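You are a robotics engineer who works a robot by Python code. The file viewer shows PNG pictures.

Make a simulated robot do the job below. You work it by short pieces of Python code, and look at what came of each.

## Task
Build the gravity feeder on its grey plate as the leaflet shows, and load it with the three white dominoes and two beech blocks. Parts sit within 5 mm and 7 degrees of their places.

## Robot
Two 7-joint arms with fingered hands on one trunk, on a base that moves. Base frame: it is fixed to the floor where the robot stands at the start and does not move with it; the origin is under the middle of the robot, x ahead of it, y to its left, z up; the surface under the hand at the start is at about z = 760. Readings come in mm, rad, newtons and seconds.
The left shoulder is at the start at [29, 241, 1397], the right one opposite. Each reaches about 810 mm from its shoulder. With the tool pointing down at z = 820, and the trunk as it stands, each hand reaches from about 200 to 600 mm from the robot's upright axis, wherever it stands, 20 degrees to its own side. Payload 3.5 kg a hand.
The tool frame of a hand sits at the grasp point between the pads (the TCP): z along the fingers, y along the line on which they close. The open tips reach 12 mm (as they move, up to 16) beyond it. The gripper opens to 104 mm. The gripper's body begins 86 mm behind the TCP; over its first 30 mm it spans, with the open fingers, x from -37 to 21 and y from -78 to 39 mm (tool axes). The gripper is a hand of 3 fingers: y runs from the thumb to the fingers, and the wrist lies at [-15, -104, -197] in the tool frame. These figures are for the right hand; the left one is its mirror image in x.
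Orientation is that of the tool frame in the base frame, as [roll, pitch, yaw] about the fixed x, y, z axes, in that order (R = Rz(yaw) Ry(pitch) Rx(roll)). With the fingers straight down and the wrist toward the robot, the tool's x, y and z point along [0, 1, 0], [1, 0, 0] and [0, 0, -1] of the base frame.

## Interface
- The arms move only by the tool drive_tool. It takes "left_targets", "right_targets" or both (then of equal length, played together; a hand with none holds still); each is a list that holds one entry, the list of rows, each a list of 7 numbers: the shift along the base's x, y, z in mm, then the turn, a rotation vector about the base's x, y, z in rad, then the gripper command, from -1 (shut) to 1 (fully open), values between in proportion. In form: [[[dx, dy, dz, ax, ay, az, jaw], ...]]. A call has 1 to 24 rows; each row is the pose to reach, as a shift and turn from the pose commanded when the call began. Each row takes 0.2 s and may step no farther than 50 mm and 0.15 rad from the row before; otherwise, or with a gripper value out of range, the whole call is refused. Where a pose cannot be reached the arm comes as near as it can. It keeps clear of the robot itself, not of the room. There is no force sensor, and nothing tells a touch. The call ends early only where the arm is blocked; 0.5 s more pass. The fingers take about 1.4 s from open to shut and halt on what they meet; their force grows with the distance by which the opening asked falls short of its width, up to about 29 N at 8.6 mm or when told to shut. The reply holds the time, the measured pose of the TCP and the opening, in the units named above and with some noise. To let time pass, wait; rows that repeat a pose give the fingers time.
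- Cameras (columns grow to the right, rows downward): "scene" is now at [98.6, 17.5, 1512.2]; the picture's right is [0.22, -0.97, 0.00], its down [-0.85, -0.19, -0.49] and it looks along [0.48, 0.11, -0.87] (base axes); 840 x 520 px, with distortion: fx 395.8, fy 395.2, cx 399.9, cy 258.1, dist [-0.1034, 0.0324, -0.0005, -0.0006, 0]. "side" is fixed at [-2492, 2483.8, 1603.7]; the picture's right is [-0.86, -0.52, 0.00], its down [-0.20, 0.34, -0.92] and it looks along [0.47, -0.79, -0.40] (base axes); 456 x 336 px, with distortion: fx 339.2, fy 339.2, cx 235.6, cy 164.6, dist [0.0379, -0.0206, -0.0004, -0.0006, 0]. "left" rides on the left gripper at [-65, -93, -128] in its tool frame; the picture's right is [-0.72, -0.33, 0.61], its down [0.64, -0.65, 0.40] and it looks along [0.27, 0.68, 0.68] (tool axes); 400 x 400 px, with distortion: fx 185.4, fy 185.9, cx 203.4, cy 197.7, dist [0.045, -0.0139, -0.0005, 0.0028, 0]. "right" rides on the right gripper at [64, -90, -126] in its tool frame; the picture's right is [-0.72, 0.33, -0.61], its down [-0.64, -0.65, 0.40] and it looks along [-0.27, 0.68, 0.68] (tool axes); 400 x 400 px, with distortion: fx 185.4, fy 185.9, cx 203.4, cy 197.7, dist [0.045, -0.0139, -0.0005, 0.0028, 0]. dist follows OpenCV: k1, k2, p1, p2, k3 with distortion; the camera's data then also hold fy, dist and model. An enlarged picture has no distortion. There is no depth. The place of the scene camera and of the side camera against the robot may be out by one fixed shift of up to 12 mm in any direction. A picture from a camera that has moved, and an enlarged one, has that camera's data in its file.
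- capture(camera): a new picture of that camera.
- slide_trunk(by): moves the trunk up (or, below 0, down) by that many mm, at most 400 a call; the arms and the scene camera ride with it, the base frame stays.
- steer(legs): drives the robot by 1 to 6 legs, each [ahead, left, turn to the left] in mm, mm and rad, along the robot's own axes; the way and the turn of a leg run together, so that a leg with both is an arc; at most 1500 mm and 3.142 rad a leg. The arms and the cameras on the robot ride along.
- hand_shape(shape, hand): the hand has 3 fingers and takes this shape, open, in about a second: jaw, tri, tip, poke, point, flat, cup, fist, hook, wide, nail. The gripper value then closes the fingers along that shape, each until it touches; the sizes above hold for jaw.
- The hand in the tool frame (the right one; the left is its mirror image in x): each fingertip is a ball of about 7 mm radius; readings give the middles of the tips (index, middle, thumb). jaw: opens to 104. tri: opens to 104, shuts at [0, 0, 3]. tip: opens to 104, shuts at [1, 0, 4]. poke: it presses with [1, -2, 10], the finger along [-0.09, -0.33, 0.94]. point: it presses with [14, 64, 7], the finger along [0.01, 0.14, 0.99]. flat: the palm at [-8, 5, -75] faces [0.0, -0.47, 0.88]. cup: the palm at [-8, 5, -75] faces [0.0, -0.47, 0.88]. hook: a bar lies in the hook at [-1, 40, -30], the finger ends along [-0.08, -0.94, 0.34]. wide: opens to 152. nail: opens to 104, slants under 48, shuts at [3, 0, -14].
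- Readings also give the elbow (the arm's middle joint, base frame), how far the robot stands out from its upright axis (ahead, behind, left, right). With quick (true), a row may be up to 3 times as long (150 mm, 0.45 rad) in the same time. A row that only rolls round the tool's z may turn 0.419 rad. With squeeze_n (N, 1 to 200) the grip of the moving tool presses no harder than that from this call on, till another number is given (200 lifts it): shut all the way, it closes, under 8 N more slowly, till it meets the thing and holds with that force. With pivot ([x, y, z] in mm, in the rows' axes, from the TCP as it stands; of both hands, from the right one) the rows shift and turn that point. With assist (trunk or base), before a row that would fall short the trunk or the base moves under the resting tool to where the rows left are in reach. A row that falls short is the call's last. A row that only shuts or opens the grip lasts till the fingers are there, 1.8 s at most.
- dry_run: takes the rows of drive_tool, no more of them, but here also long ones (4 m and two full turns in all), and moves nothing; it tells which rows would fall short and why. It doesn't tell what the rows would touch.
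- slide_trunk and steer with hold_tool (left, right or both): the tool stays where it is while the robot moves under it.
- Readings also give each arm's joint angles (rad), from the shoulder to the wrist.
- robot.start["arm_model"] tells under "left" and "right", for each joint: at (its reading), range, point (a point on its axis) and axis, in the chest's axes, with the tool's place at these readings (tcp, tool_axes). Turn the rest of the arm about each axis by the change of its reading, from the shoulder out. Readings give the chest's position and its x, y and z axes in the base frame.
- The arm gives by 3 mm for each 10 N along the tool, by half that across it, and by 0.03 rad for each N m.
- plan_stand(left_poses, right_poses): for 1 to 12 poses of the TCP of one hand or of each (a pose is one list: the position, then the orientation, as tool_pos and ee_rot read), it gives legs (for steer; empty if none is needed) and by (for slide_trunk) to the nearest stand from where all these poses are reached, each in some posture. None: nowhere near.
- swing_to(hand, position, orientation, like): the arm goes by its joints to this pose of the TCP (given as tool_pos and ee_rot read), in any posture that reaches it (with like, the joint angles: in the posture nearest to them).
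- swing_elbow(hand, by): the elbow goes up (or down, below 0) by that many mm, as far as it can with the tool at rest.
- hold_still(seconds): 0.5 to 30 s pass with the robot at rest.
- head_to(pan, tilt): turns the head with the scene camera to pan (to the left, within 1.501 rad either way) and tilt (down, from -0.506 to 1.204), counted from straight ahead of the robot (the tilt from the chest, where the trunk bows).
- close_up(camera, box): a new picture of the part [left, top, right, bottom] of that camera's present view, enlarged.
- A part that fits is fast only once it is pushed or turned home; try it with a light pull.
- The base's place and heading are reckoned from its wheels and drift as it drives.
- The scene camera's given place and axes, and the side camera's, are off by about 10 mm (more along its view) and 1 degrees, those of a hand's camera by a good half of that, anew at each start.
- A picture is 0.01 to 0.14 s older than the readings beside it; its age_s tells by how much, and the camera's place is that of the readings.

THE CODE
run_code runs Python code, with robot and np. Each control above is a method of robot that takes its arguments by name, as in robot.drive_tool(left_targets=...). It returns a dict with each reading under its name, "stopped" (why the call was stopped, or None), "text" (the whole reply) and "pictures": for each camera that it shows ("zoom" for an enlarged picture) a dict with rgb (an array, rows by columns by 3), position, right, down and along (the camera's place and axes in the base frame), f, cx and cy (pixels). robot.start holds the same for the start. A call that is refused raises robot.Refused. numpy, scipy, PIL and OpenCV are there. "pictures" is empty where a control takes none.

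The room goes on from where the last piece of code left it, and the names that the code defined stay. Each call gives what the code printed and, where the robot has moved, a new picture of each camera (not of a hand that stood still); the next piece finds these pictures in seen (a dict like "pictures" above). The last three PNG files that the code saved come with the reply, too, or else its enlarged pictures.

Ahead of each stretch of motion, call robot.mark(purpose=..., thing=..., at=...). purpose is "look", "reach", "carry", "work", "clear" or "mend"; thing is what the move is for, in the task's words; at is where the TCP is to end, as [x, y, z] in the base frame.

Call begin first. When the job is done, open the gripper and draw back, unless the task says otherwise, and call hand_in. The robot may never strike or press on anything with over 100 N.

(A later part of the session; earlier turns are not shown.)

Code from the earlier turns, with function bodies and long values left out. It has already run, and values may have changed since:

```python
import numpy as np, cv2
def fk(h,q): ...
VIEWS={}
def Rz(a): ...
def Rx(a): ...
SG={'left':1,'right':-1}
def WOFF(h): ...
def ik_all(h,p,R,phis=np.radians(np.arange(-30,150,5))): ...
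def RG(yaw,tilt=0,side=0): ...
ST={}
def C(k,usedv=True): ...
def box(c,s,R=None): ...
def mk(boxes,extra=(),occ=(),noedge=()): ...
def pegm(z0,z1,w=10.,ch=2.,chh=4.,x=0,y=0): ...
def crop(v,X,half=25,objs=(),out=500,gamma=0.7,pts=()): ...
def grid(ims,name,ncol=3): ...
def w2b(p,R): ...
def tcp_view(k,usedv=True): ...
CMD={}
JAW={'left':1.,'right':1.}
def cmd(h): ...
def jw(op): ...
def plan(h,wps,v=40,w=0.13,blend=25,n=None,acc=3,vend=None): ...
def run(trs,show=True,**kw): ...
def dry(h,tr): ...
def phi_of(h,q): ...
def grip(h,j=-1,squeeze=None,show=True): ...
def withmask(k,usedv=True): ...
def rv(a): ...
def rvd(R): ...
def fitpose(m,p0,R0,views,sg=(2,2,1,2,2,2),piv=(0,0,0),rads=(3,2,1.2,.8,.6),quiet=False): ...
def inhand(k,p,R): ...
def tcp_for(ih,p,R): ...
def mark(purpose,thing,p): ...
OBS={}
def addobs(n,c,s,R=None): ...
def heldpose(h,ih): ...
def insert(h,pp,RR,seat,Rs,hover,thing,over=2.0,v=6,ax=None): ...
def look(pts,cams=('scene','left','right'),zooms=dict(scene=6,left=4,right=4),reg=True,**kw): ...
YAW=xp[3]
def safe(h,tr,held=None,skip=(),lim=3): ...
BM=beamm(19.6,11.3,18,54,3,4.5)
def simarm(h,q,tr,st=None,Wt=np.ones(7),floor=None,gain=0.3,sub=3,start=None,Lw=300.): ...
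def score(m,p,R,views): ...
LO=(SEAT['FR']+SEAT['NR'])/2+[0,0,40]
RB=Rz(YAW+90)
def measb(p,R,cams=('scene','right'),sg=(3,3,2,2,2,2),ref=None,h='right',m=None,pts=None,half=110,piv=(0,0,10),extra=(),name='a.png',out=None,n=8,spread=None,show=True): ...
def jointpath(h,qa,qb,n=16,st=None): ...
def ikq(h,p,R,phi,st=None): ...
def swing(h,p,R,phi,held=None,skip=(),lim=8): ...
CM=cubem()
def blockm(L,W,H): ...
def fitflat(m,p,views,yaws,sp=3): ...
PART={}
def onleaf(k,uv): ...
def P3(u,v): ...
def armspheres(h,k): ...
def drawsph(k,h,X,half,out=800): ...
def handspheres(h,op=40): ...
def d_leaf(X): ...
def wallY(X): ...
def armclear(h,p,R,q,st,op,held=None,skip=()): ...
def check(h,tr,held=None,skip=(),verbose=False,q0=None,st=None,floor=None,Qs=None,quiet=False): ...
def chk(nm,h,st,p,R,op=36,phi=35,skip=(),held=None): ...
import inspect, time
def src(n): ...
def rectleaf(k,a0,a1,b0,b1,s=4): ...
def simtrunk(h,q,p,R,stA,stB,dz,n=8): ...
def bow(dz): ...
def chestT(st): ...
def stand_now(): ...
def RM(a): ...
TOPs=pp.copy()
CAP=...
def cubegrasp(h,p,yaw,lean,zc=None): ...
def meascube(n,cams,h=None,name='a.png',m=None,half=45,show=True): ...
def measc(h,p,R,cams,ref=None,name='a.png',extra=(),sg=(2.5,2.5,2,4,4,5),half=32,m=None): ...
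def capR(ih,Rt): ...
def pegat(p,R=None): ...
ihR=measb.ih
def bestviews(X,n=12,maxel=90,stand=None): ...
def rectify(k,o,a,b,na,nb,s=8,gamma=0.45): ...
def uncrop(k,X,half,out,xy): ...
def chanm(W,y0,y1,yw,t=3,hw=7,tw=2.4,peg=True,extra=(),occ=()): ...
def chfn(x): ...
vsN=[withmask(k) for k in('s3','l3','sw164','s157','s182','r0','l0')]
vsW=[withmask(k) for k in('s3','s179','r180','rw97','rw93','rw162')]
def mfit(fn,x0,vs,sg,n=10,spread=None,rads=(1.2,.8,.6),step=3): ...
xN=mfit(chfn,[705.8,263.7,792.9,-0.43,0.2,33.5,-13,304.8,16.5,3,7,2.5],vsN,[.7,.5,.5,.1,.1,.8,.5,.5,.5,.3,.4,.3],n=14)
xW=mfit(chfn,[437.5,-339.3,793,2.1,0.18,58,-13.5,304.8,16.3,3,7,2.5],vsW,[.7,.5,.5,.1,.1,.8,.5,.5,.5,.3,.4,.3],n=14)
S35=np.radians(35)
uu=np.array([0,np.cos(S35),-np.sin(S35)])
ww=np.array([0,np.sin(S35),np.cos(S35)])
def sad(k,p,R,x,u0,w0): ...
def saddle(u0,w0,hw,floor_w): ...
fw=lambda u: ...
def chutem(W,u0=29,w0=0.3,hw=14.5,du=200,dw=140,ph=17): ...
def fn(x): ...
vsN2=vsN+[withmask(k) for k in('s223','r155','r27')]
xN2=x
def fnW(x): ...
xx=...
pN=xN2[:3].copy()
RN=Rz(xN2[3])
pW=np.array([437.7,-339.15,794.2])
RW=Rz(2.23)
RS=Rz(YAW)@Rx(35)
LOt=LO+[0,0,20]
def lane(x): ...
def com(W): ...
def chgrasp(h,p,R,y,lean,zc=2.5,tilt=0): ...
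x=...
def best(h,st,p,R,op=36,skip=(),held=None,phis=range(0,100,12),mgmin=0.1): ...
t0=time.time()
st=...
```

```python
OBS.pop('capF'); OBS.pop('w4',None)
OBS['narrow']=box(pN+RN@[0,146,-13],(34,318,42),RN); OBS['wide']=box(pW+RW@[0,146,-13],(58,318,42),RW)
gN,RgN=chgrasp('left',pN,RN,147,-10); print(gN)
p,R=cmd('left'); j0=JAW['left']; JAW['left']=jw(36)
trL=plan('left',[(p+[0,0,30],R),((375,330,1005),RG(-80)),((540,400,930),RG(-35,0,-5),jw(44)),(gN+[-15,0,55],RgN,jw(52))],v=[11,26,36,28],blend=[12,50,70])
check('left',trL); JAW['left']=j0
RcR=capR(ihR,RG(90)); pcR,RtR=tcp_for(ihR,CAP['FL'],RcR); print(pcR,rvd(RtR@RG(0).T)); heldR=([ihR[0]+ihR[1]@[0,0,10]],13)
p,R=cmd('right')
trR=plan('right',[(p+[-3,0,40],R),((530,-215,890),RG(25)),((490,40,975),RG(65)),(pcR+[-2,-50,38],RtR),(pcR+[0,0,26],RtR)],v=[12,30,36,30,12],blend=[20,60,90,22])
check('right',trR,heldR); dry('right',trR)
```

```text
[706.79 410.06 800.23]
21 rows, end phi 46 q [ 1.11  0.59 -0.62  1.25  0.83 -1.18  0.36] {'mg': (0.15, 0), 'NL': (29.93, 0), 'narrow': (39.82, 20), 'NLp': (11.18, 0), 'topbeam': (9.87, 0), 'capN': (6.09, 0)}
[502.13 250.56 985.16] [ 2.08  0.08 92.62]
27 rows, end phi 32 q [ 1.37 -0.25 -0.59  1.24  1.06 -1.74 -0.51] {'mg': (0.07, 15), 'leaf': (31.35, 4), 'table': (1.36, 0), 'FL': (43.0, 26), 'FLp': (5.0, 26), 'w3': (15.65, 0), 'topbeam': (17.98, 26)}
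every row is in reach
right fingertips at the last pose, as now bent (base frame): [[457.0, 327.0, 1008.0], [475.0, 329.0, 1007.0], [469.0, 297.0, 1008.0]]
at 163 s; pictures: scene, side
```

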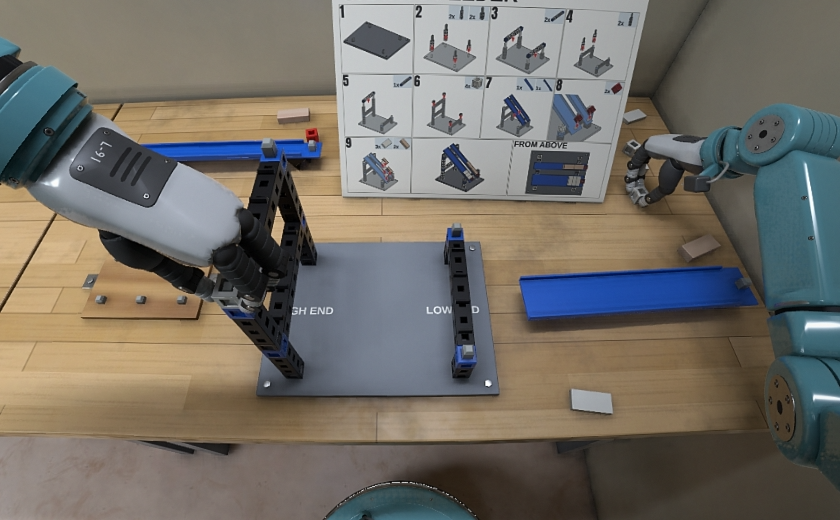

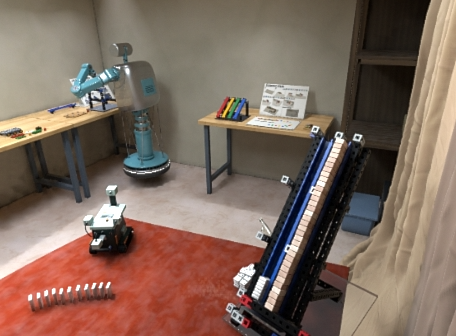

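```python
def armsph(h,p,R,q,st,op):
    c,Rc=chestT(st); cs,r=handspheres(h,op); P=c+fk(h,q)[2]@Rc.T; S,E,W=P[1],P[3],P[5]; t=np.linspace(0,1,7)[:,None]
    return np.vstack([p+cs@R.T,E+(W-E)*t,S+(E-S)*t[3:]]),np.r_[r,[68,50,48,48,48,48,56],[55,55,55,68]]
def mutual(trs,st=None):
    st=st or stand_now(); trs=dict(trs)
    for h in('left','right'): trs.setdefault(h,[(*cmd(h),JAW[h])])
    n=max(len(t) for t in trs.values()); trs={h:t+[t[-1]]*(n-len(t)) for h,t in trs.items()}; Q={h:simarm(h,ST[h+'_joint angles'],trs[h],st) for h in trs}; d=[]
    for i in range(n):
        (A,ra),(B,rb)=[armsph(h,trs[h][i][0],trs[h][i][1],Q[h][i],st,max(20,(trs[h][i][2]+1)*52)) for h in('left','right')]
        d.append((np.linalg.norm(A[:,None]-B[None],axis=2)-ra[:,None]-rb[None]).min())
    print('mutual',round(min(d)),int(np.argmin(d))); return min(d)
p,R=cmd('right')
trR=plan('right',[(p+[-3,0,40],R),((530,-215,880),RG(28)),((495,40,955),RG(76)),(pcR+[-2,-50,38],RtR),(pcR+[0,0,26],RtR)],v=[12,30,36,30,12],blend=[20,60,90,22])
safe('right',trR,heldR)
mark('clear','white cap',cmd('left')[0]+[0,0,30]); grip('left',jw(36),show=False)
p,R=cmd('left')
trL=plan('left',[(p+[0,0,30],R),((375,330,1005),RG(-80)),((540,400,930),RG(-35,0,-5),jw(44)),(gN+[-15,0,55],RgN,jw(52))],v=[11,26,36,28],blend=[12,50,70])
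safe('left',trL); assert mutual({'left':trL,'right':trR})>25
mark('carry','white cap',pcR+[0,0,26]); run({'left':trL,'right':trR})
pR,RR4=measc('right',*heldpose('right',ihR),('scene','right'),ref=(CAP['FL'],RcR),extra=[pegat(CAP['FL'])]); ihR=measb.ih
```

```text
27 rows, end phi 32 q [ 1.37 -0.25 -0.59  1.24  1.06 -1.74 -0.51] {'mg': (0.1, 16), 'leaf': (30.78, 4), 'table': (1.35, 0), 'FL': (43.0, 26), 'FLp': (5.0, 26), 'w3': (15.64, 0), 'topbeam': (17.98, 26)}
21 rows, end phi 46 q [ 1.11  0.59 -0.62  1.25  0.83 -1.18  0.36] {'mg': (0.15, 0), 'NL': (29.93, 0), 'narrow': (39.82, 20), 'NLp': (11.18, 0), 'topbeam': (9.87, 0), 'capN': (6.09, 0)}
mutual 74 26
left cmd [691.79 410.06 855.23] err [-0.34  0.31 -0.93] [ 0.26 -0.04 -0.15] w 50.5 tips [[-6.1, 32.3, 3.8], [11.9, 32.7, 4.2], [0.1, -33.0, 2.9]] q [ 1.11  0.59 -0.62  1.26  0.82 -1.18  0.36] elb [321. 524. 987.]
right cmd [ 502.13  250.56 1011.16] err [-1.06  0.61 -0.56] [-0.1  -0.25 -0.05] w 14.8 tips [[5.1, 15.0, 3.7], [-11.2, 14.6, 4.1], [1.1, -15.7, 3.4]] q [ 1.58 -0.05 -0.99  1.25  1.47 -1.45 -0.42] elb [ 395.  -74. 1090.]
t 170.5 chest [  78.55  129.17 1132.7 ] stopped None
pnp sw224 1796 [ 0.05  0.16 -0.3  -0.   -0.02 -0.  ] sd [0.12 0.1  0.1 ] med 0.18
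pnp rw226 1246 [-0.55 -0.4  -0.48 -0.06 -0.12 -0.04] sd [0.19 0.18 0.15] med 0.18
scores [232, 232, 232, 232, 232, 232, 232, 231, 231, 230]
part-ref [-0.54  1.71 25.41] [-0.03 -1.59 -1.33]
tcp-cmd [-0.52  1.8  -1.34] inhand [-2.19 -1.16 15.08] [-2.66  1.17 -4.32]
at 170 s; pictures: scene, right, left, side, a.png
```

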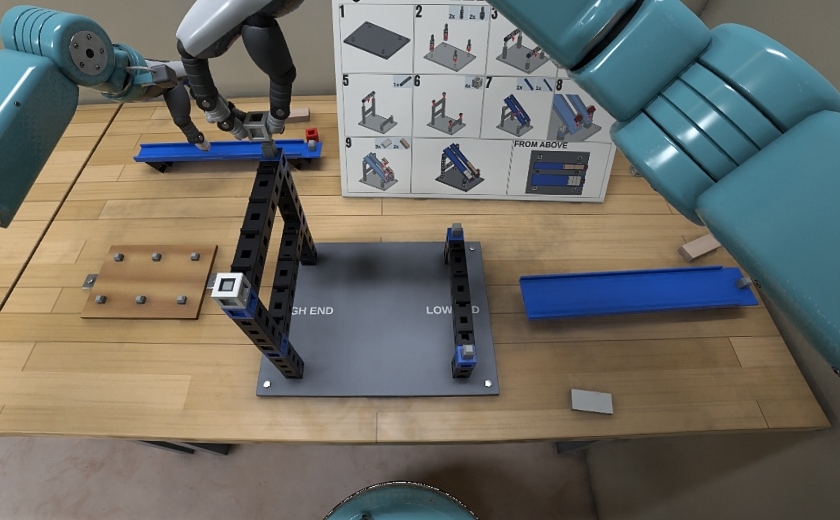

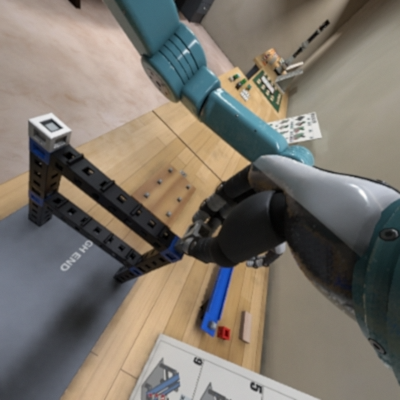

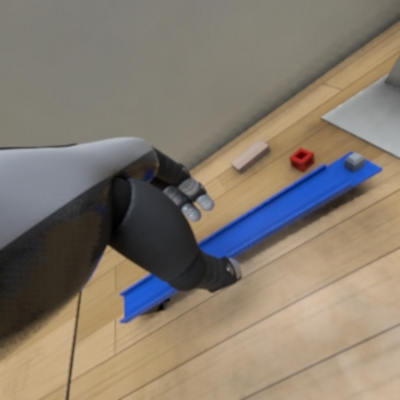

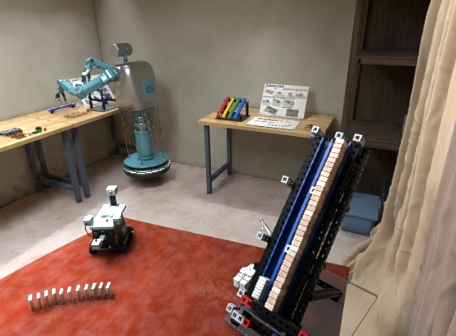

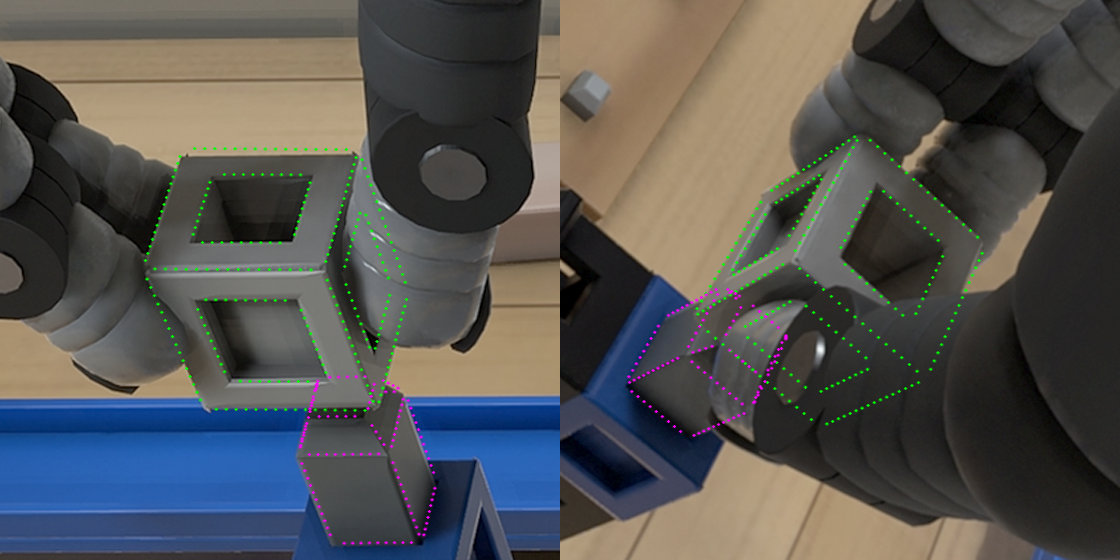

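```python
RRu=rv([0,-0.5,-0.9])@RcR
pcR,RtR=insert('right',pR+[0.1,0,0],RRu,CAP['FL']+[0,0.2,0],RcR,21,'white cap',over=1.3,v=5)
pR,RR4=measc('right',CAP['FL'],RcR,('scene','right'),extra=[pegat(CAP['FL'])])
```

```text
left cmd [691.79 410.06 855.23] err [-0.35  0.21 -0.93] [ 0.26  0.03 -0.17] w 50.5 tips [[-6.1, 32.3, 3.8], [11.9, 32.7, 4.2], [0.1, -33.0, 2.9]] q [ 1.11  0.59 -0.62  1.26  0.82 -1.18  0.36] elb [321. 524. 987.]
right cmd [502.73 249.02 984.46] err [ 0.17 -0.91  0.64] [-0.12 -0.3  -0.03] w 14.8 tips [[5.1, 15.0, 3.7], [-11.2, 14.6, 4.1], [1.1, -15.7, 3.4]] q [ 1.56 -0.02 -1.06  1.25  1.51 -1.39 -0.46] elb [ 398.  -81. 1082.]
t 172.2 chest [  78.54  129.07 1132.7 ] stopped None
pnp sw228 1795 [ 0.06  0.04 -0.23  0.   -0.01  0.  ] sd [0.13 0.11 0.1 ] med 0.19
pnp rw230 1145 [-1.07 -0.42  0.75 -0.06  0.03 -0.04] sd [0.17 0.17 0.16] med 0.2
scores [230, 230, 230, 230, 230, 230, 229, 228, 228, 227]
part-ref [ 0.31 -1.08 -0.19] [-0.42 -0.72 -0.15]
tcp-cmd [ 0.05  0.67 -0.25] inhand [-2.   -1.31 15.05] [-2.33  1.58 -4.1 ]
at 172 s; pictures: scene, right, side, a.png
```

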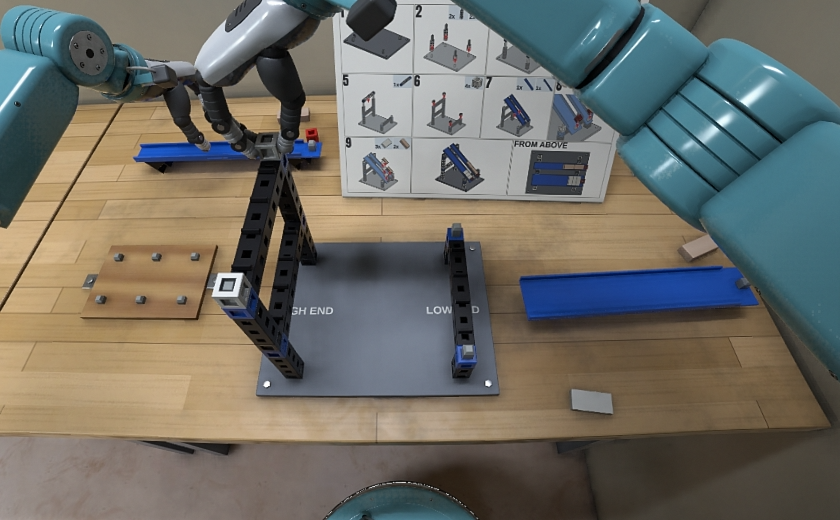

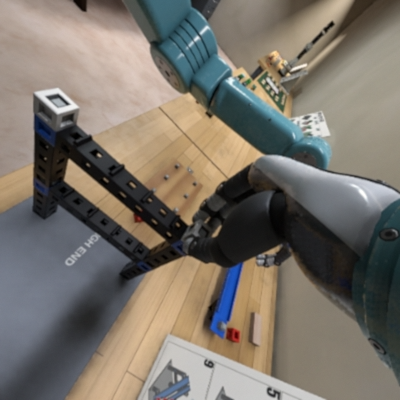

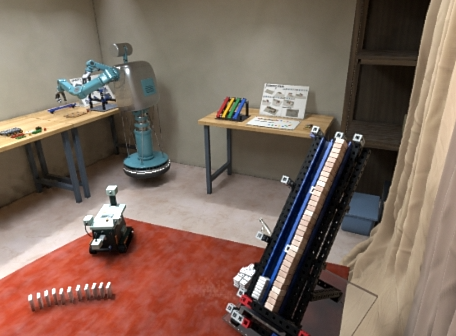

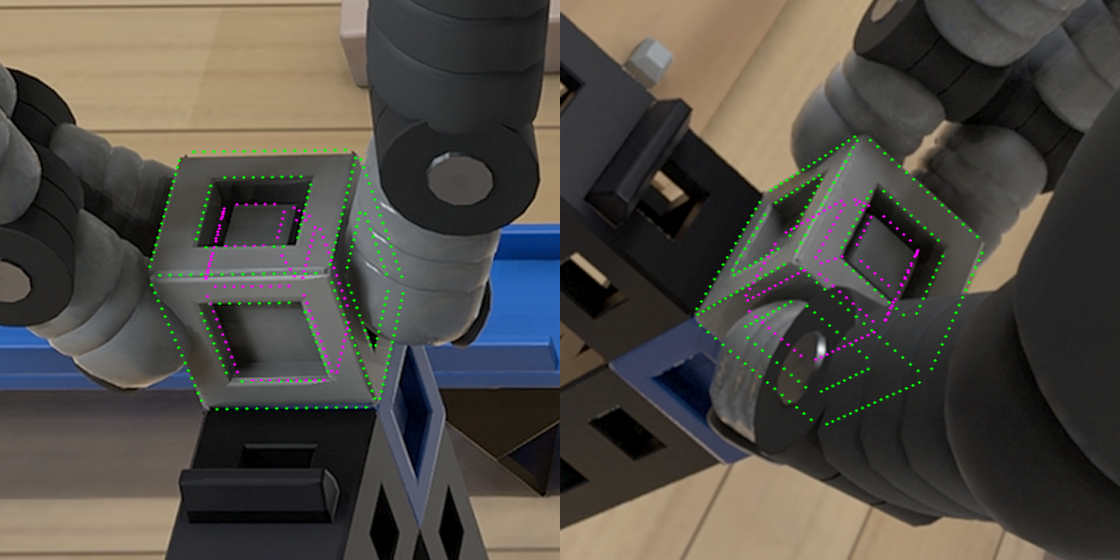

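```python
addobs('capF',CAP['FL']+[0,0,10],(20,20,20))
g2,Rg2=cubegrasp('right',PART['w2'][0],PART['w2'][1]-90,36); print(g2)
p,R=cmd('right'); j0=JAW['right']; JAW['right']=jw(36)
for ex,Re in (((465,130,1005),RG(82)),((440,60,990),RG(70))):
    tr=plan('right',[(p+[0,0,30],R),(ex,Re)],v=[11,30],blend=12); check('right',tr); q1=check.q
    for d in([-100,-10,75],[-130,-10,85]):
        qb=ikq('right',g2+d,Rg2,18); trj,Qs=jointpath('right',q1,qb,n=24); check('right',trj,Qs=Qs)
        CMD0=CMD['right']; CMD['right']=w2b(g2+d,Rg2); tr2=plan('right',[(g2+[-14,-3,38],Rg2,jw(32)),(g2,Rg2)],v=[24,9],blend=14,acc=2); CMD['right']=CMD0; print('    ',end=''); check('right',tr2,q0=qb,skip=('w2',))
JAW['right']=j0
```

```text
[ 731.81 -296.23  778.68]
9 rows, end phi 65 q [ 1.49  0.39 -0.98  1.83  1.49 -1.45 -0.09] {'mg': (0.37, 2), 'FL': (30.37, 0), 'FLp': (10.82, 0), 'topbeam': (9.47, 0), 'capF': (6.25, 0)}
24 rows, end phi 18 q [ 0.55  0.47  0.15  1.69  0.26 -1.24  1.09] {'mg': (0.55, 0), 'wall': (33.91, 23), 'leaf': (-3.19, 19)}
    10 rows, end phi 13 q [ 0.86  0.35 -0.    0.99  0.14 -0.83  1.06] {'reach': (43.37, 9), 'mg': (0.75, 9), 'wall': (34.41, 0), 'leaf': (26.61, 9), 'table': (1.7, 9), 'w3': (11.69, 9)}
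24 rows, end phi 18 q [ 0.46  0.48  0.21  1.83  0.28 -1.31  1.09] {'mg': (0.55, 0), 'wall': (33.77, 23), 'leaf': (20.48, 19)}
    11 rows, end phi 12 q [ 0.86  0.35  0.01  0.99  0.13 -0.83  1.05] {'reach': (43.37, 10), 'mg': (0.72, 0), 'wall': (34.08, 0), 'leaf': (26.61, 10), 'table': (1.7, 10), 'w3': (11.69, 10)}
12 rows, end phi 65 q [ 1.4   0.65 -0.92  2.12  1.44 -1.43  0.12] {'mg': (0.37, 2), 'FL': (30.22, 0), 'FLp': (10.82, 0), 'topbeam': (9.37, 0), 'capF': (6.25, 0)}
24 rows, end phi 18 q [ 0.55  0.47  0.15  1.69  0.26 -1.24  1.09] {'mg': (0.39, 0), 'wall': (33.91, 23), 'leaf': (9.16, 19)}
    10 rows, end phi 13 q [ 0.86  0.35 -0.    0.99  0.14 -0.83  1.06] {'reach': (43.37, 9), 'mg': (0.75, 9), 'wall': (34.41, 0), 'leaf': (26.61, 9), 'table': (1.7, 9), 'w3': (11.69, 9)}
24 rows, end phi 18 q [ 0.46  0.48  0.21  1.83  0.28 -1.31  1.09] {'mg': (0.39, 0), 'wall': (33.77, 23), 'leaf': (33.66, 19)}
    11 rows, end phi 12 q [ 0.86  0.35  0.01  0.99  0.13 -0.83  1.05] {'reach': (43.37, 10), 'mg': (0.72, 0), 'wall': (34.08, 0), 'leaf': (26.61, 10), 'table': (1.7, 10), 'w3': (11.69, 10)}
at 172 s; pictures: none, as the robot has not moved
```

```python
p,R=cmd('right'); mark('clear','white cap',(440,60,990)); grip('right',jw(36),show=False)
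tr=plan('right',[(p+[0,0,30],R),((440,60,990),RG(70))],v=[11,30],blend=12); safe('right',tr); run({'right':tr},show=False)
mark('reach','white cap',g2+[-130,-10,85]); swing('right',g2+[-130,-10,85],Rg2,18)
p2,y2=meascube('w2',('scene','right')); e2=meascube.err
```

```text
12 rows, end phi 65 q [ 1.4   0.65 -0.92  2.12  1.44 -1.43  0.12] {'mg': (0.37, 2), 'FL': (30.22, 0), 'FLp': (10.82, 0), 'topbeam': (9.37, 0), 'capF': (6.25, 0)}
16 rows, end phi 18 q [ 0.46  0.47  0.21  1.82  0.28 -1.31  1.09] {'mg': (0.38, 0), 'wall': (33.77, 15), 'leaf': (35.46, 13)}
left cmd [691.79 410.06 855.23] err [-0.44  0.32 -1.03] [ 0.26  0.03 -0.17] w 50.5 tips [[-6.1, 32.3, 3.8], [11.9, 32.7, 4.2], [0.1, -33.0, 2.9]] q [ 1.11  0.59 -0.62  1.25  0.82 -1.18  0.35] elb [322. 521. 988.]
right cmd [ 601.81 -306.23  863.68] err [-0.04 -0.83  0.22] [ 0.08 -0.07 -0.08] w 34.2 tips [[5.9, 25.0, 3.0], [-10.4, 24.6, 4.1], [0.5, -26.3, 2.9]] q [ 0.44  0.56  0.15  1.83  0.32 -1.28  1.19] elb [ 187. -278.  894.]
t 178.8 chest [  78.59  127.14 1132.8 ] stopped None
phi 24.722516588029507 [748.0, 240.0, 468.0, 507.0]
pnp sw232 1800 [ 0.01  0.08 -0.22  0.   -0.02  0.  ] sd [0.11 0.1  0.1 ] med 0.19
pnp rw234 469 [ 0.23 -0.75 -0.09  0.09  0.09 -0.05] sd [0.14 0.19 0.09] med 0.25
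w2 [ 732.04 -296.13  759.78] 33.53 d [ 0.03 -0.05  0.  ] 0.33
right tcp-cmd [ 0.98 -1.22 -0.87] [ 0.12 -0.13 -0.08]
at 179 s; pictures: scene, right, side, a.png
```

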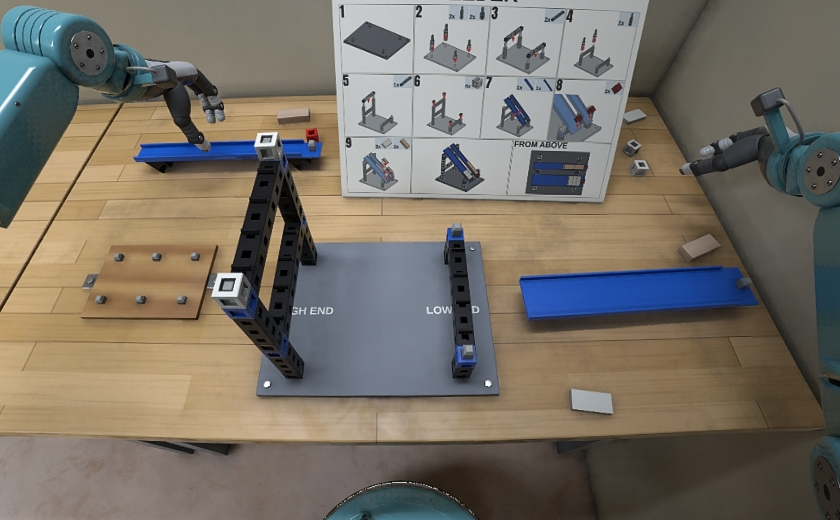

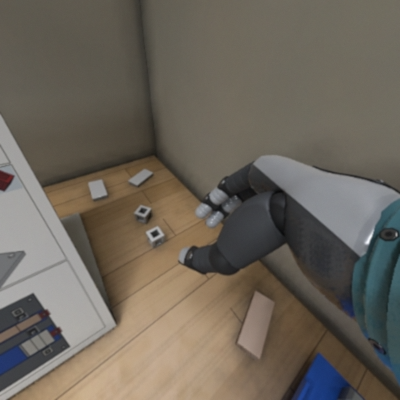

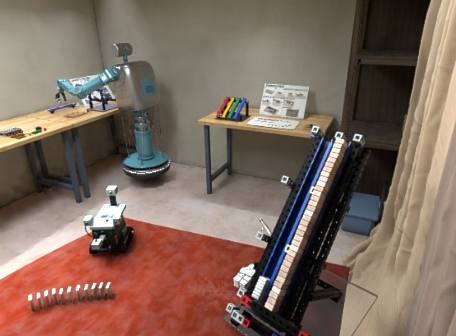

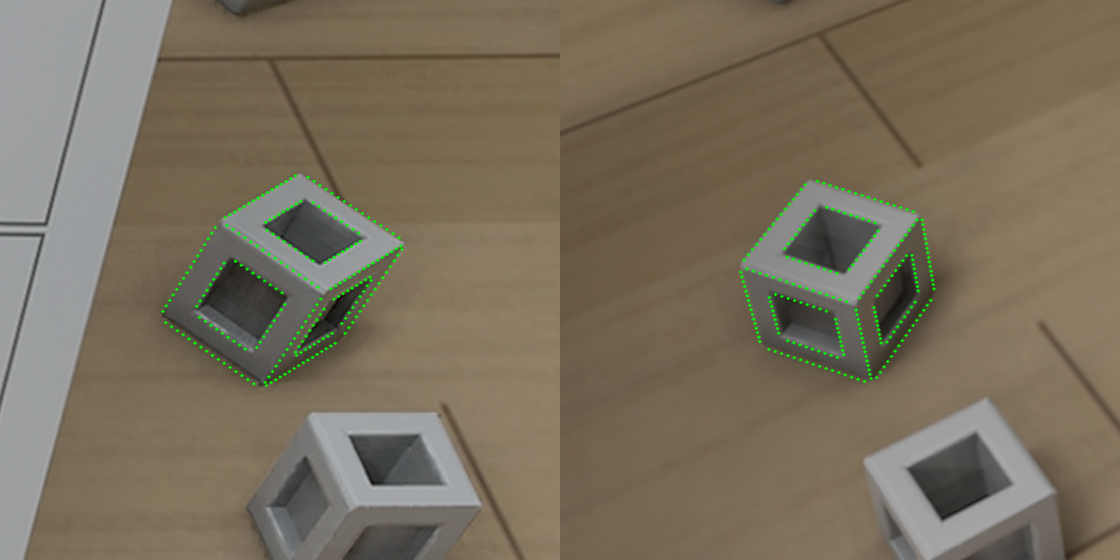

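```python
g2,Rg2=cubegrasp('right',p2,y2-90,32,zc=17.3); g2=g2+Rg2@[0.3,1.2,0]-[0.6,-0.6,-0.8]; print(g2)
mark('reach','white cap',g2)
tr=plan('right',[(g2+[-14,-3,38],Rg2,jw(32)),(g2,Rg2)],v=[24,9],blend=14,acc=2); safe('right',tr,skip=('w2',)); run({'right':tr})
meascube('w2',('scene','right')); kk=[k for k in VIEWS if k[0]=='r'][-1]; t=tcp_view(kk); print([Rz(y2).T@(t[0]+t[1]@np.array(f)-p2) for f in ST['right_fingertips']])
KCORN=look([[x,y,760] for x in(790,880) for y in(-370,-220)],('right',))
```

```text
[ 732.36 -296.37  778.04]
11 rows, end phi 19 q [ 0.91  0.39 -0.11  0.96  0.14 -0.87  1.11] {'reach': (39.9, 10), 'mg': (0.73, 0), 'wall': (34.29, 0), 'leaf': (17.96, 10), 'table': (1.54, 10), 'w3': (12.26, 10)}
left cmd [691.79 410.06 855.23] err [-0.34  0.31 -1.03] [ 0.26  0.03 -0.17] w 50.5 tips [[-6.1, 32.3, 3.8], [11.9, 32.7, 4.2], [0.1, -33.0, 2.9]] q [ 1.11  0.59 -0.62  1.25  0.82 -1.18  0.35] elb [322. 521. 988.]
right cmd [ 732.36 -296.37  778.04] err [-0.36  0.16  0.46] [-0.07  0.06  0.  ] w 31.5 tips [[6.1, 23.1, 4.4], [-10.8, 23.3, 4.3], [-0.1, -24.8, 2.8]] q [ 0.91  0.38 -0.1   0.95  0.14 -0.87  1.1 ] elb [ 301. -224.  937.]
t 181.3 chest [  78.59  127.14 1132.8 ] stopped None
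pnp sw236 1800 [ 0.07  0.17 -0.19 -0.   -0.01 -0.  ] sd [0.11 0.1  0.09] med 0.18
pnp rw238 94 [ 0.89 -0.77  0.47 -0.03  0.03  0.05] sd [0.35 0.32 0.23] med 0.26
w2 [ 732.07 -296.17  759.78] 33.72 d [ 0.03 -0.04  0.  ] 0.19
right tcp-cmd [ 0.95 -0.1  -0.76] [-0.13  0.12  0.05]
[array([  8.38, -24.07,  16.99]), array([ -6.03, -24.29,   8.16]), array([ 2.23, 23.82, 15.04])]
at 181 s; pictures: scene, right, side, a.png
```

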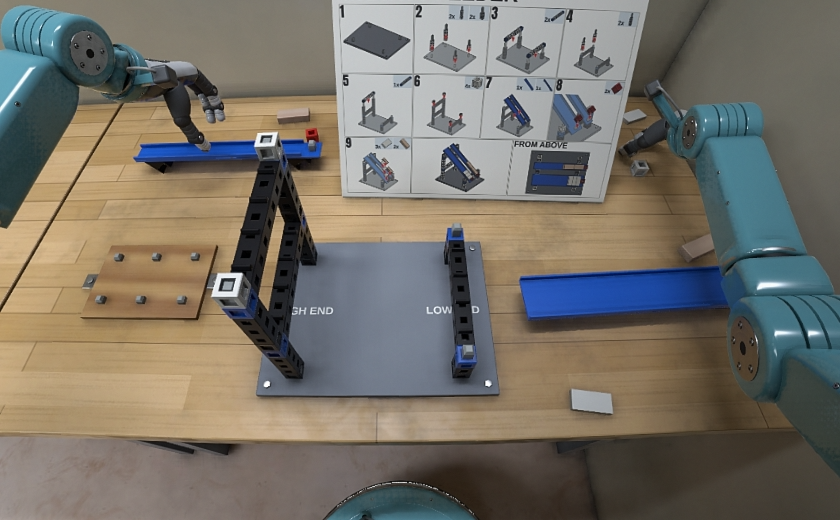

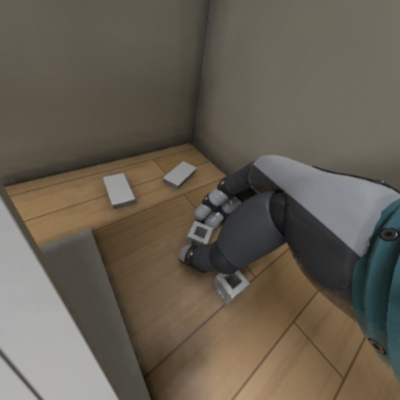

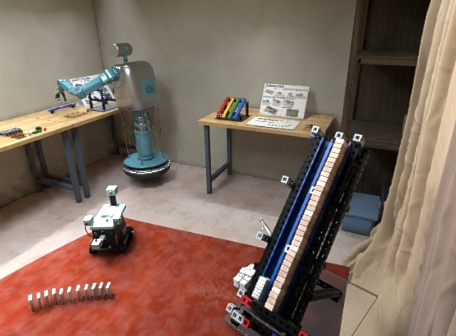

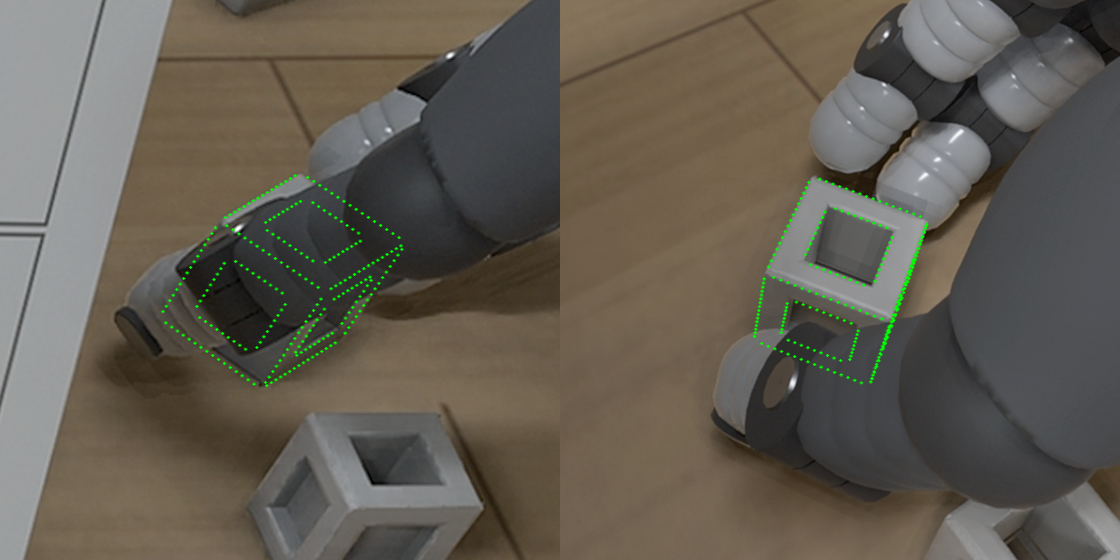

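```python
p,R=cmd('right'); run({'right':[(p-Rz(y2)@[1,0,0],R,-1)]*1+[(p-Rz(y2)@[1,0,0],R,-1)]*6},squeeze_n=5)
pR,RR2=measc('right',p2,Rz(y2),('scene','right'),sg=(2,2,.7,3,3,5)); ihR=measb.ih
heldR=([ihR[0]+ihR[1]@[0,0,10]],13); OBS.pop('w2')
p,R=cmd('right')
for n,hd,mid in(('FR',0,RG(-35,0,32)),('NR',90,RG(-10,0,32)),('FR',90,RG(-10,0,32))):
    RcR=capR(ihR,RG(hd,0,32)); pcR,RtR=tcp_for(ihR,CAP[n],RcR)
    tr=plan('right',[(p+[-8,-2,38],R),((570,-280,860),RG(-50,0,32)),((500,-130,885),mid),(pcR+[0,-40,38],RtR),(pcR+[0,0,26],RtR)],v=[12,30,36,30,12],blend=[16,60,70,22]); check('right',tr,heldR)
```

```text
left cmd [691.79 410.06 855.23] err [-0.34  0.31 -1.03] [ 0.26  0.03 -0.17] w 50.5 tips [[-6.1, 32.3, 3.8], [11.9, 32.7, 4.2], [0.1, -33.0, 2.9]] q [ 1.11  0.59 -0.62  1.25  0.82 -1.18  0.35] elb [322. 521. 988.]
right cmd [ 731.52 -296.92  778.04] err [-0.03 -0.03  1.46] [-0.07  0.06  0.  ] w 15.4 tips [[5.8, 14.4, 4.3], [-11.5, 15.4, 4.3], [0.1, -16.9, 3.3]] q [ 0.91  0.39 -0.1   0.96  0.14 -0.88  1.1 ] elb [ 301. -222.  938.]
t 182.8 chest [  78.59  127.14 1132.8 ] stopped None
pnp sw241 1800 [ 0.02  0.12 -0.2   0.   -0.02  0.  ] sd [0.11 0.1  0.1 ] med 0.19
pnp rw243 92 [ 0.71 -0.61  0.54 -0.05  0.01  0.1 ] sd [0.36 0.32 0.24] med 0.34
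scores [136, 134, 133, 132, 130, 128, 125, 123, 116, 110]
part-ref [-1.71  1.68  0.6 ] [2.79 2.67 3.43]
tcp-cmd [ 0.62 -0.46 -0.62] inhand [-8.89 -3.46 14.53] [-21.89  29.32  89.46]
24 rows, end phi 28 q [ 0.49  0.34 -0.43  2.22  0.4  -1.4   0.93] {'reach': (42.46, 0), 'mg': (0.15, 15), 'wall': (44.4, 3), 'leaf': (21.33, 0), 'table': (2.0, 0), 'FR': (5.0, 23), 'lobeam': (18.5, 23), 'w3': (12.59, 0)}
33 rows, end phi 37 q [ 0.72  0.42 -0.54  1.94  1.59 -1.75 -0.25] {'reach': (42.48, 0), 'mg': (0.22, 28), 'wall': (25.0, 18), 'leaf': (21.35, 0), 'table': (2.03, 0), 'NR': (5.0, 32), 'lobeam': (18.5, 32), 'w3': (12.59, 0)}
33 rows, end phi 35 q [ 1.15  0.2  -0.58  1.05  1.52 -1.84 -0.69] {'reach': (42.48, 0), 'mg': (0.12, 28), 'wall': (35.27, 16), 'leaf': (21.35, 0), 'table': (2.03, 0), 'FR': (5.0, 32), 'lobeam': (18.5, 32), 'w3': (12.59, 0)}
at 183 s; pictures: scene, right, side, a.png
```

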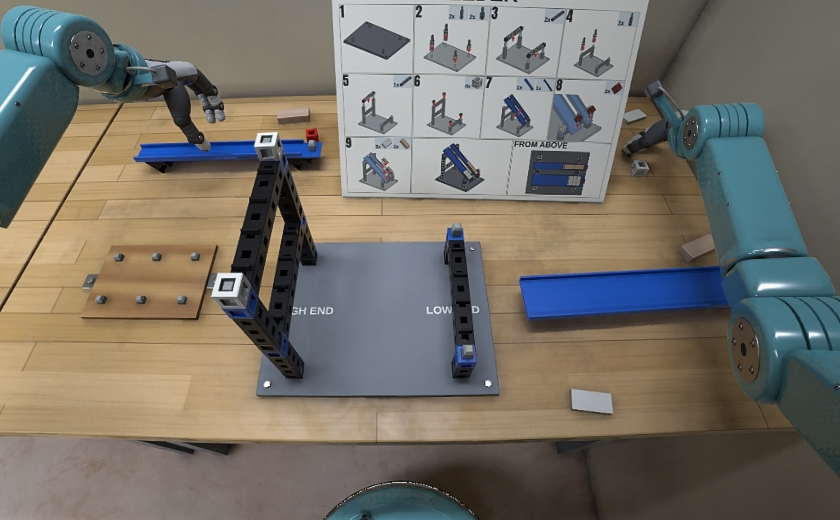

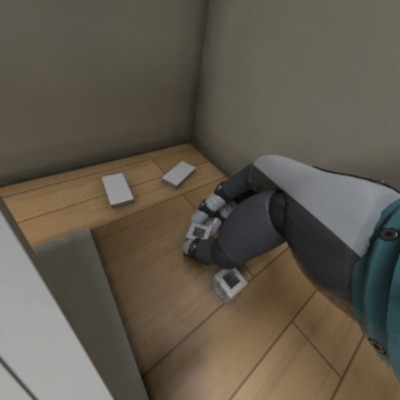

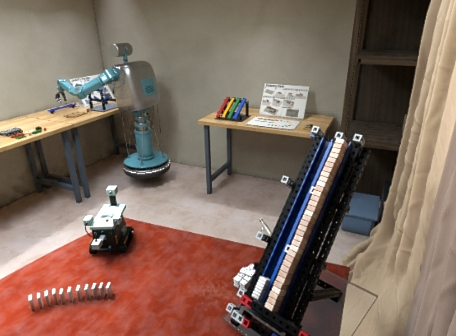

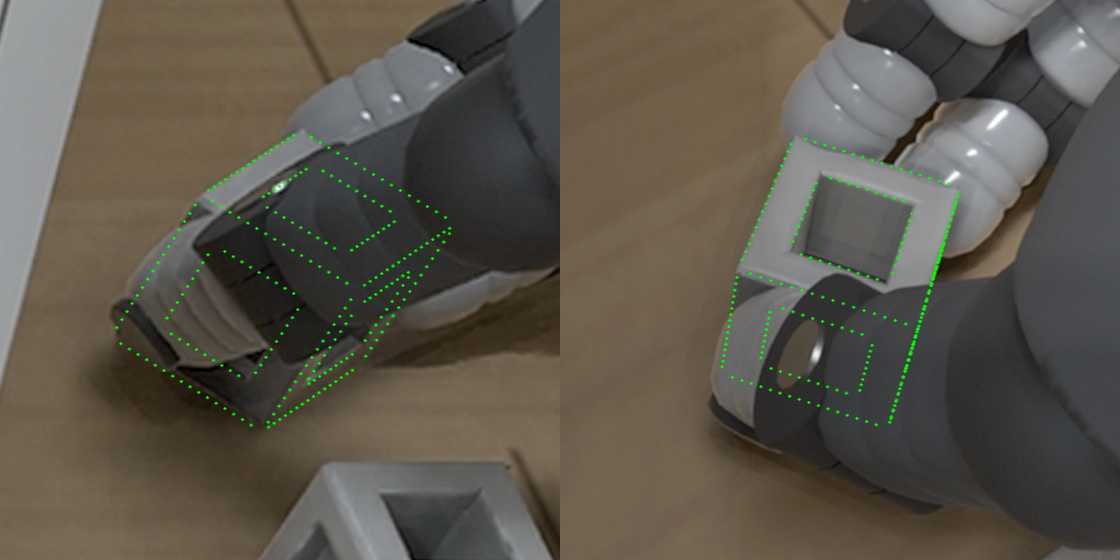

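```python
kk=measb.ks[-1]; ihR=inhand(kk,pR-[0,0,0.5],Rz(y2+3))
RcR=capR(ihR,RG(0,0,32)); pcR,RtR=tcp_for(ihR,CAP['FR'],RcR)
tr=plan('right',[(p+[-8,-2,38],R),((570,-280,860),RG(-50,0,32)),((500,-130,885),RG(-30,0,32)),(pcR+[0,-40,38],RtR),(pcR+[0,0,26],RtR)],v=[12,30,36,30,12],blend=[16,60,70,22]); safe('right',tr,heldR,lim=1)
mark('carry','white cap',pcR+[0,0,26]); run({'right':tr})
pR,RR2=measc('right',*heldpose('right',ihR),('scene','right'),ref=(CAP['FR'],RcR),extra=[pegat(CAP['FR'])]); ihR=measb.ih
```

```text
24 rows, end phi 28 q [ 0.54  0.33 -0.43  2.18  0.46 -1.48  0.95] {'reach': (42.46, 0), 'mg': (0.18, 14), 'wall': (44.4, 3), 'leaf': (21.33, 0), 'table': (2.0, 0), 'FR': (5.48, 23), 'lobeam': (18.98, 23), 'w3': (12.59, 0)}
left cmd [691.79 410.06 855.23] err [-0.35  0.21 -1.03] [ 0.26  0.03 -0.17] w 50.5 tips [[-6.1, 32.3, 3.8], [11.9, 32.7, 4.2], [0.1, -33.0, 2.9]] q [ 1.11  0.59 -0.62  1.25  0.82 -1.18  0.35] elb [321. 522. 990.]
right cmd [507.13  50.06 872.82] err [-0.14  0.23  0.48] [ 0.05 -0.14 -0.06] w 15.3 tips [[5.8, 14.4, 4.3], [-11.5, 15.4, 4.3], [0.1, -16.9, 3.3]] q [ 0.54  0.34 -0.43  2.19  0.46 -1.47  0.95] elb [ 222. -204.  866.]
t 188.1 chest [  78.49  127.16 1133.2 ] stopped None
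pnp sw245 1800 [ 0.03  0.07 -0.28  0.   -0.02  0.  ] sd [0.11 0.1  0.1 ] med 0.19
pnp rw247 1800 [ 0.32 -1.07  1.4  -0.06  0.15 -0.  ] sd [0.07 0.07 0.09] med 0.16
scores [174, 174, 174, 173, 172, 172, 172, 170, 167, 163]
part-ref [ 0.32  0.17 25.5 ] [-2.77  3.48 -0.53]
tcp-cmd [ 0.05  0.66 -0.32] inhand [-9.69 -3.16 14.85] [-24.21  30.54  88.3 ]
at 188 s; pictures: scene, right, side, a.png
```

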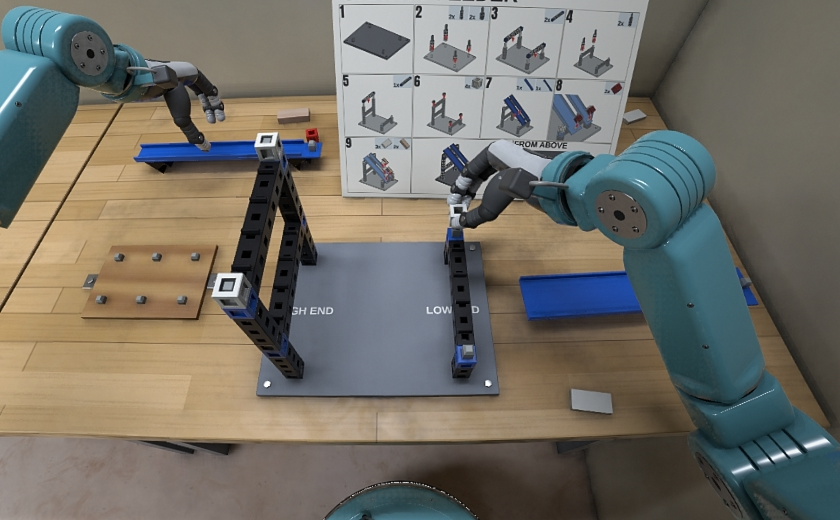

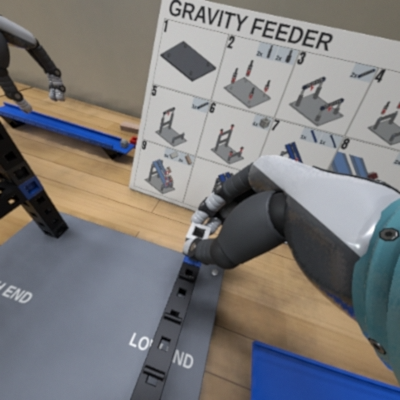

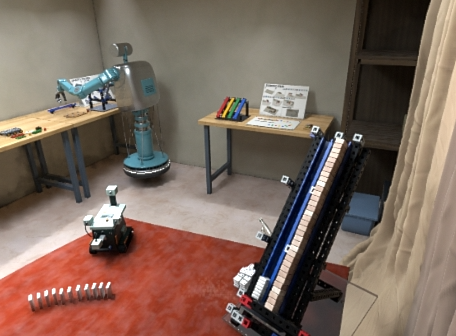

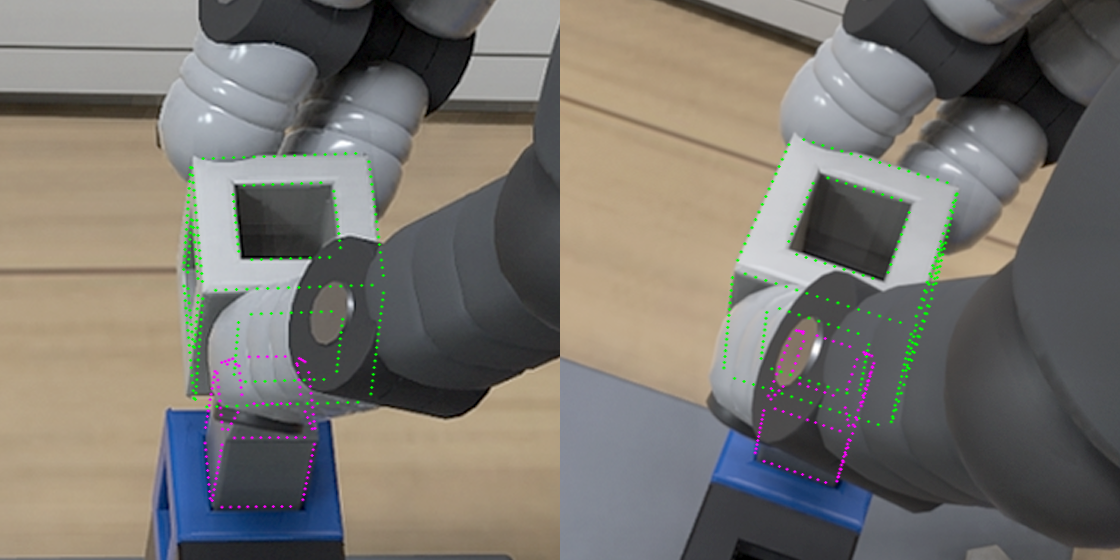

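```python
vs=[withmask(k) for k in measb.ks]; ims=[]
top=pR+RR2@[0,0,20]
for rx,ry in((-2.8,3.5),(0,3.5),(0,0)):
    R0=rv([rx,ry,-0.5])@RcR; a,b=fitpose(CM,top-R0@[0,0,20],R0,vs,sg=(1,1,1,.05,.05,2),piv=(0,0,20),rads=(1.2,.8,.6),quiet=True); print(rx,ry,round(score(CM,a,b,vs)),a-CAP['FR'],rvd(b@RcR.T))
    ims+=[crop(vs[0],pR+[0,0,10],22,[(CM,a,b)],560,gamma=1)]
ims+=[crop(vs[0],pR+[0,0,10],22,[],560,gamma=1),crop(vs[1],pR+[0,0,10],22,[],560,gamma=1)]
grid(ims,'a.png',3)
```

```text
-2.8 3.5 174 [ 0.38  0.16 25.41] [-2.8  3.5 -0.5]
0 3.5 185 [ 0.5   1.09 25.35] [ 0.01  3.5  -0.82]
0 0 185 [ 1.52  1.06 25.3 ] [-0.    0.   -0.81]
at 188 s; pictures: a.png
```

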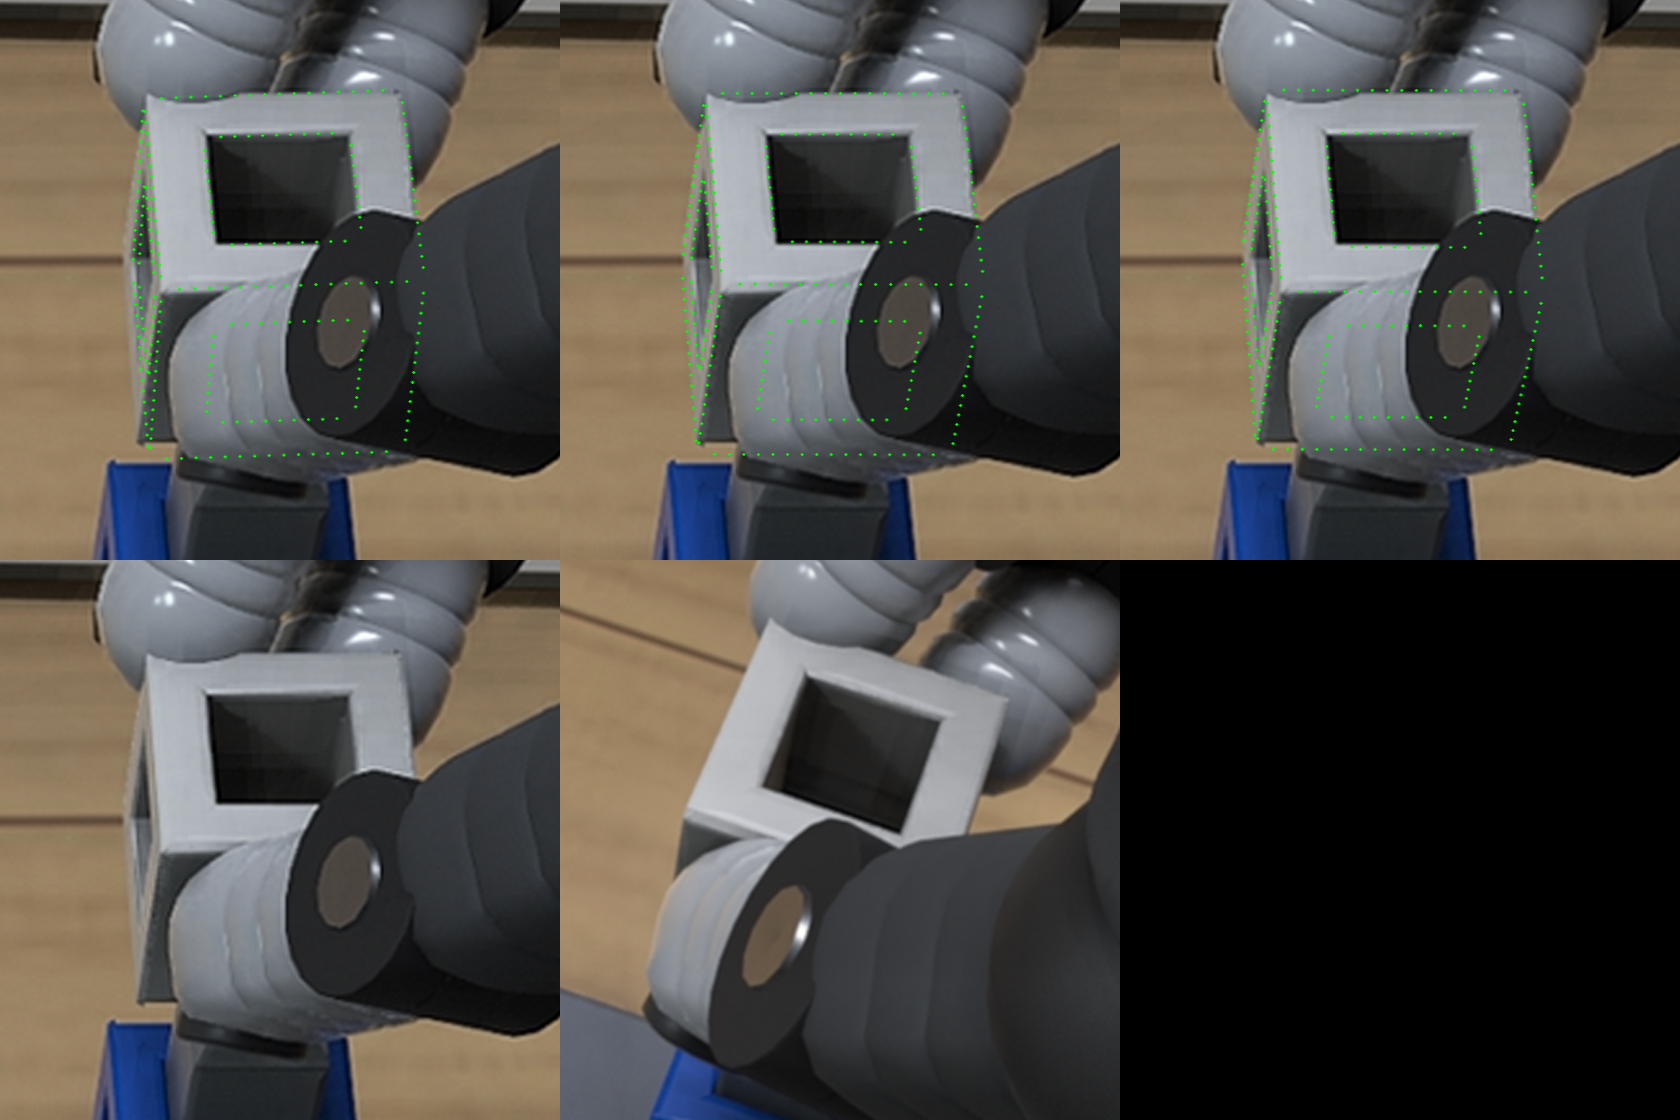

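```python
pcR,RtR=insert('right',a,b,CAP['FR']+[0,0.3,0],RcR,21,'white cap',over=1.3,v=5)
pR,RR2=measc('right',CAP['FR'],RcR,('scene','right'),extra=[pegat(CAP['FR'])],sg=(1.5,1.5,2,1.5,1.5,3))
```

```text
left cmd [691.79 410.06 855.23] err [-0.45  0.22 -0.83] [ 0.26 -0.04 -0.15] w 50.5 tips [[-6.1, 32.3, 3.8], [11.9, 32.7, 4.2], [0.1, -33.0, 2.9]] q [ 1.11  0.59 -0.62  1.25  0.82 -1.18  0.35] elb [321. 522. 990.]
right cmd [505.63  49.33 846.22] err [0.37 1.09 1.78] [ 0.17 -0.1  -0.15] w 15.3 tips [[5.8, 14.4, 4.3], [-11.5, 15.4, 4.3], [0.1, -16.9, 3.3]] q [ 0.48  0.36 -0.44  2.15  0.45 -1.38  0.91] elb [ 199. -206.  862.]
t 189.8 chest [  78.18  127.1  1133.3 ] stopped None
pnp sw249 1800 [ 0.13  0.02 -0.24  0.   -0.01  0.  ] sd [0.11 0.1  0.09] med 0.19
pnp rw251 1800 [-0.78 -2.38  0.95 -0.06  0.11  0.05] sd [0.07 0.08 0.1 ] med 0.17
scores [189, 189, 189, 189, 188, 188, 188, 187, 187, 186]
part-ref [-0.05  0.56 -0.5 ] [0.47 1.06 0.05]
tcp-cmd [ 0.54  0.78 -0.06] inhand [-8.61 -2.6  15.11] [-23.43  26.26  89.22]
at 190 s; pictures: scene, right, side, a.png
```

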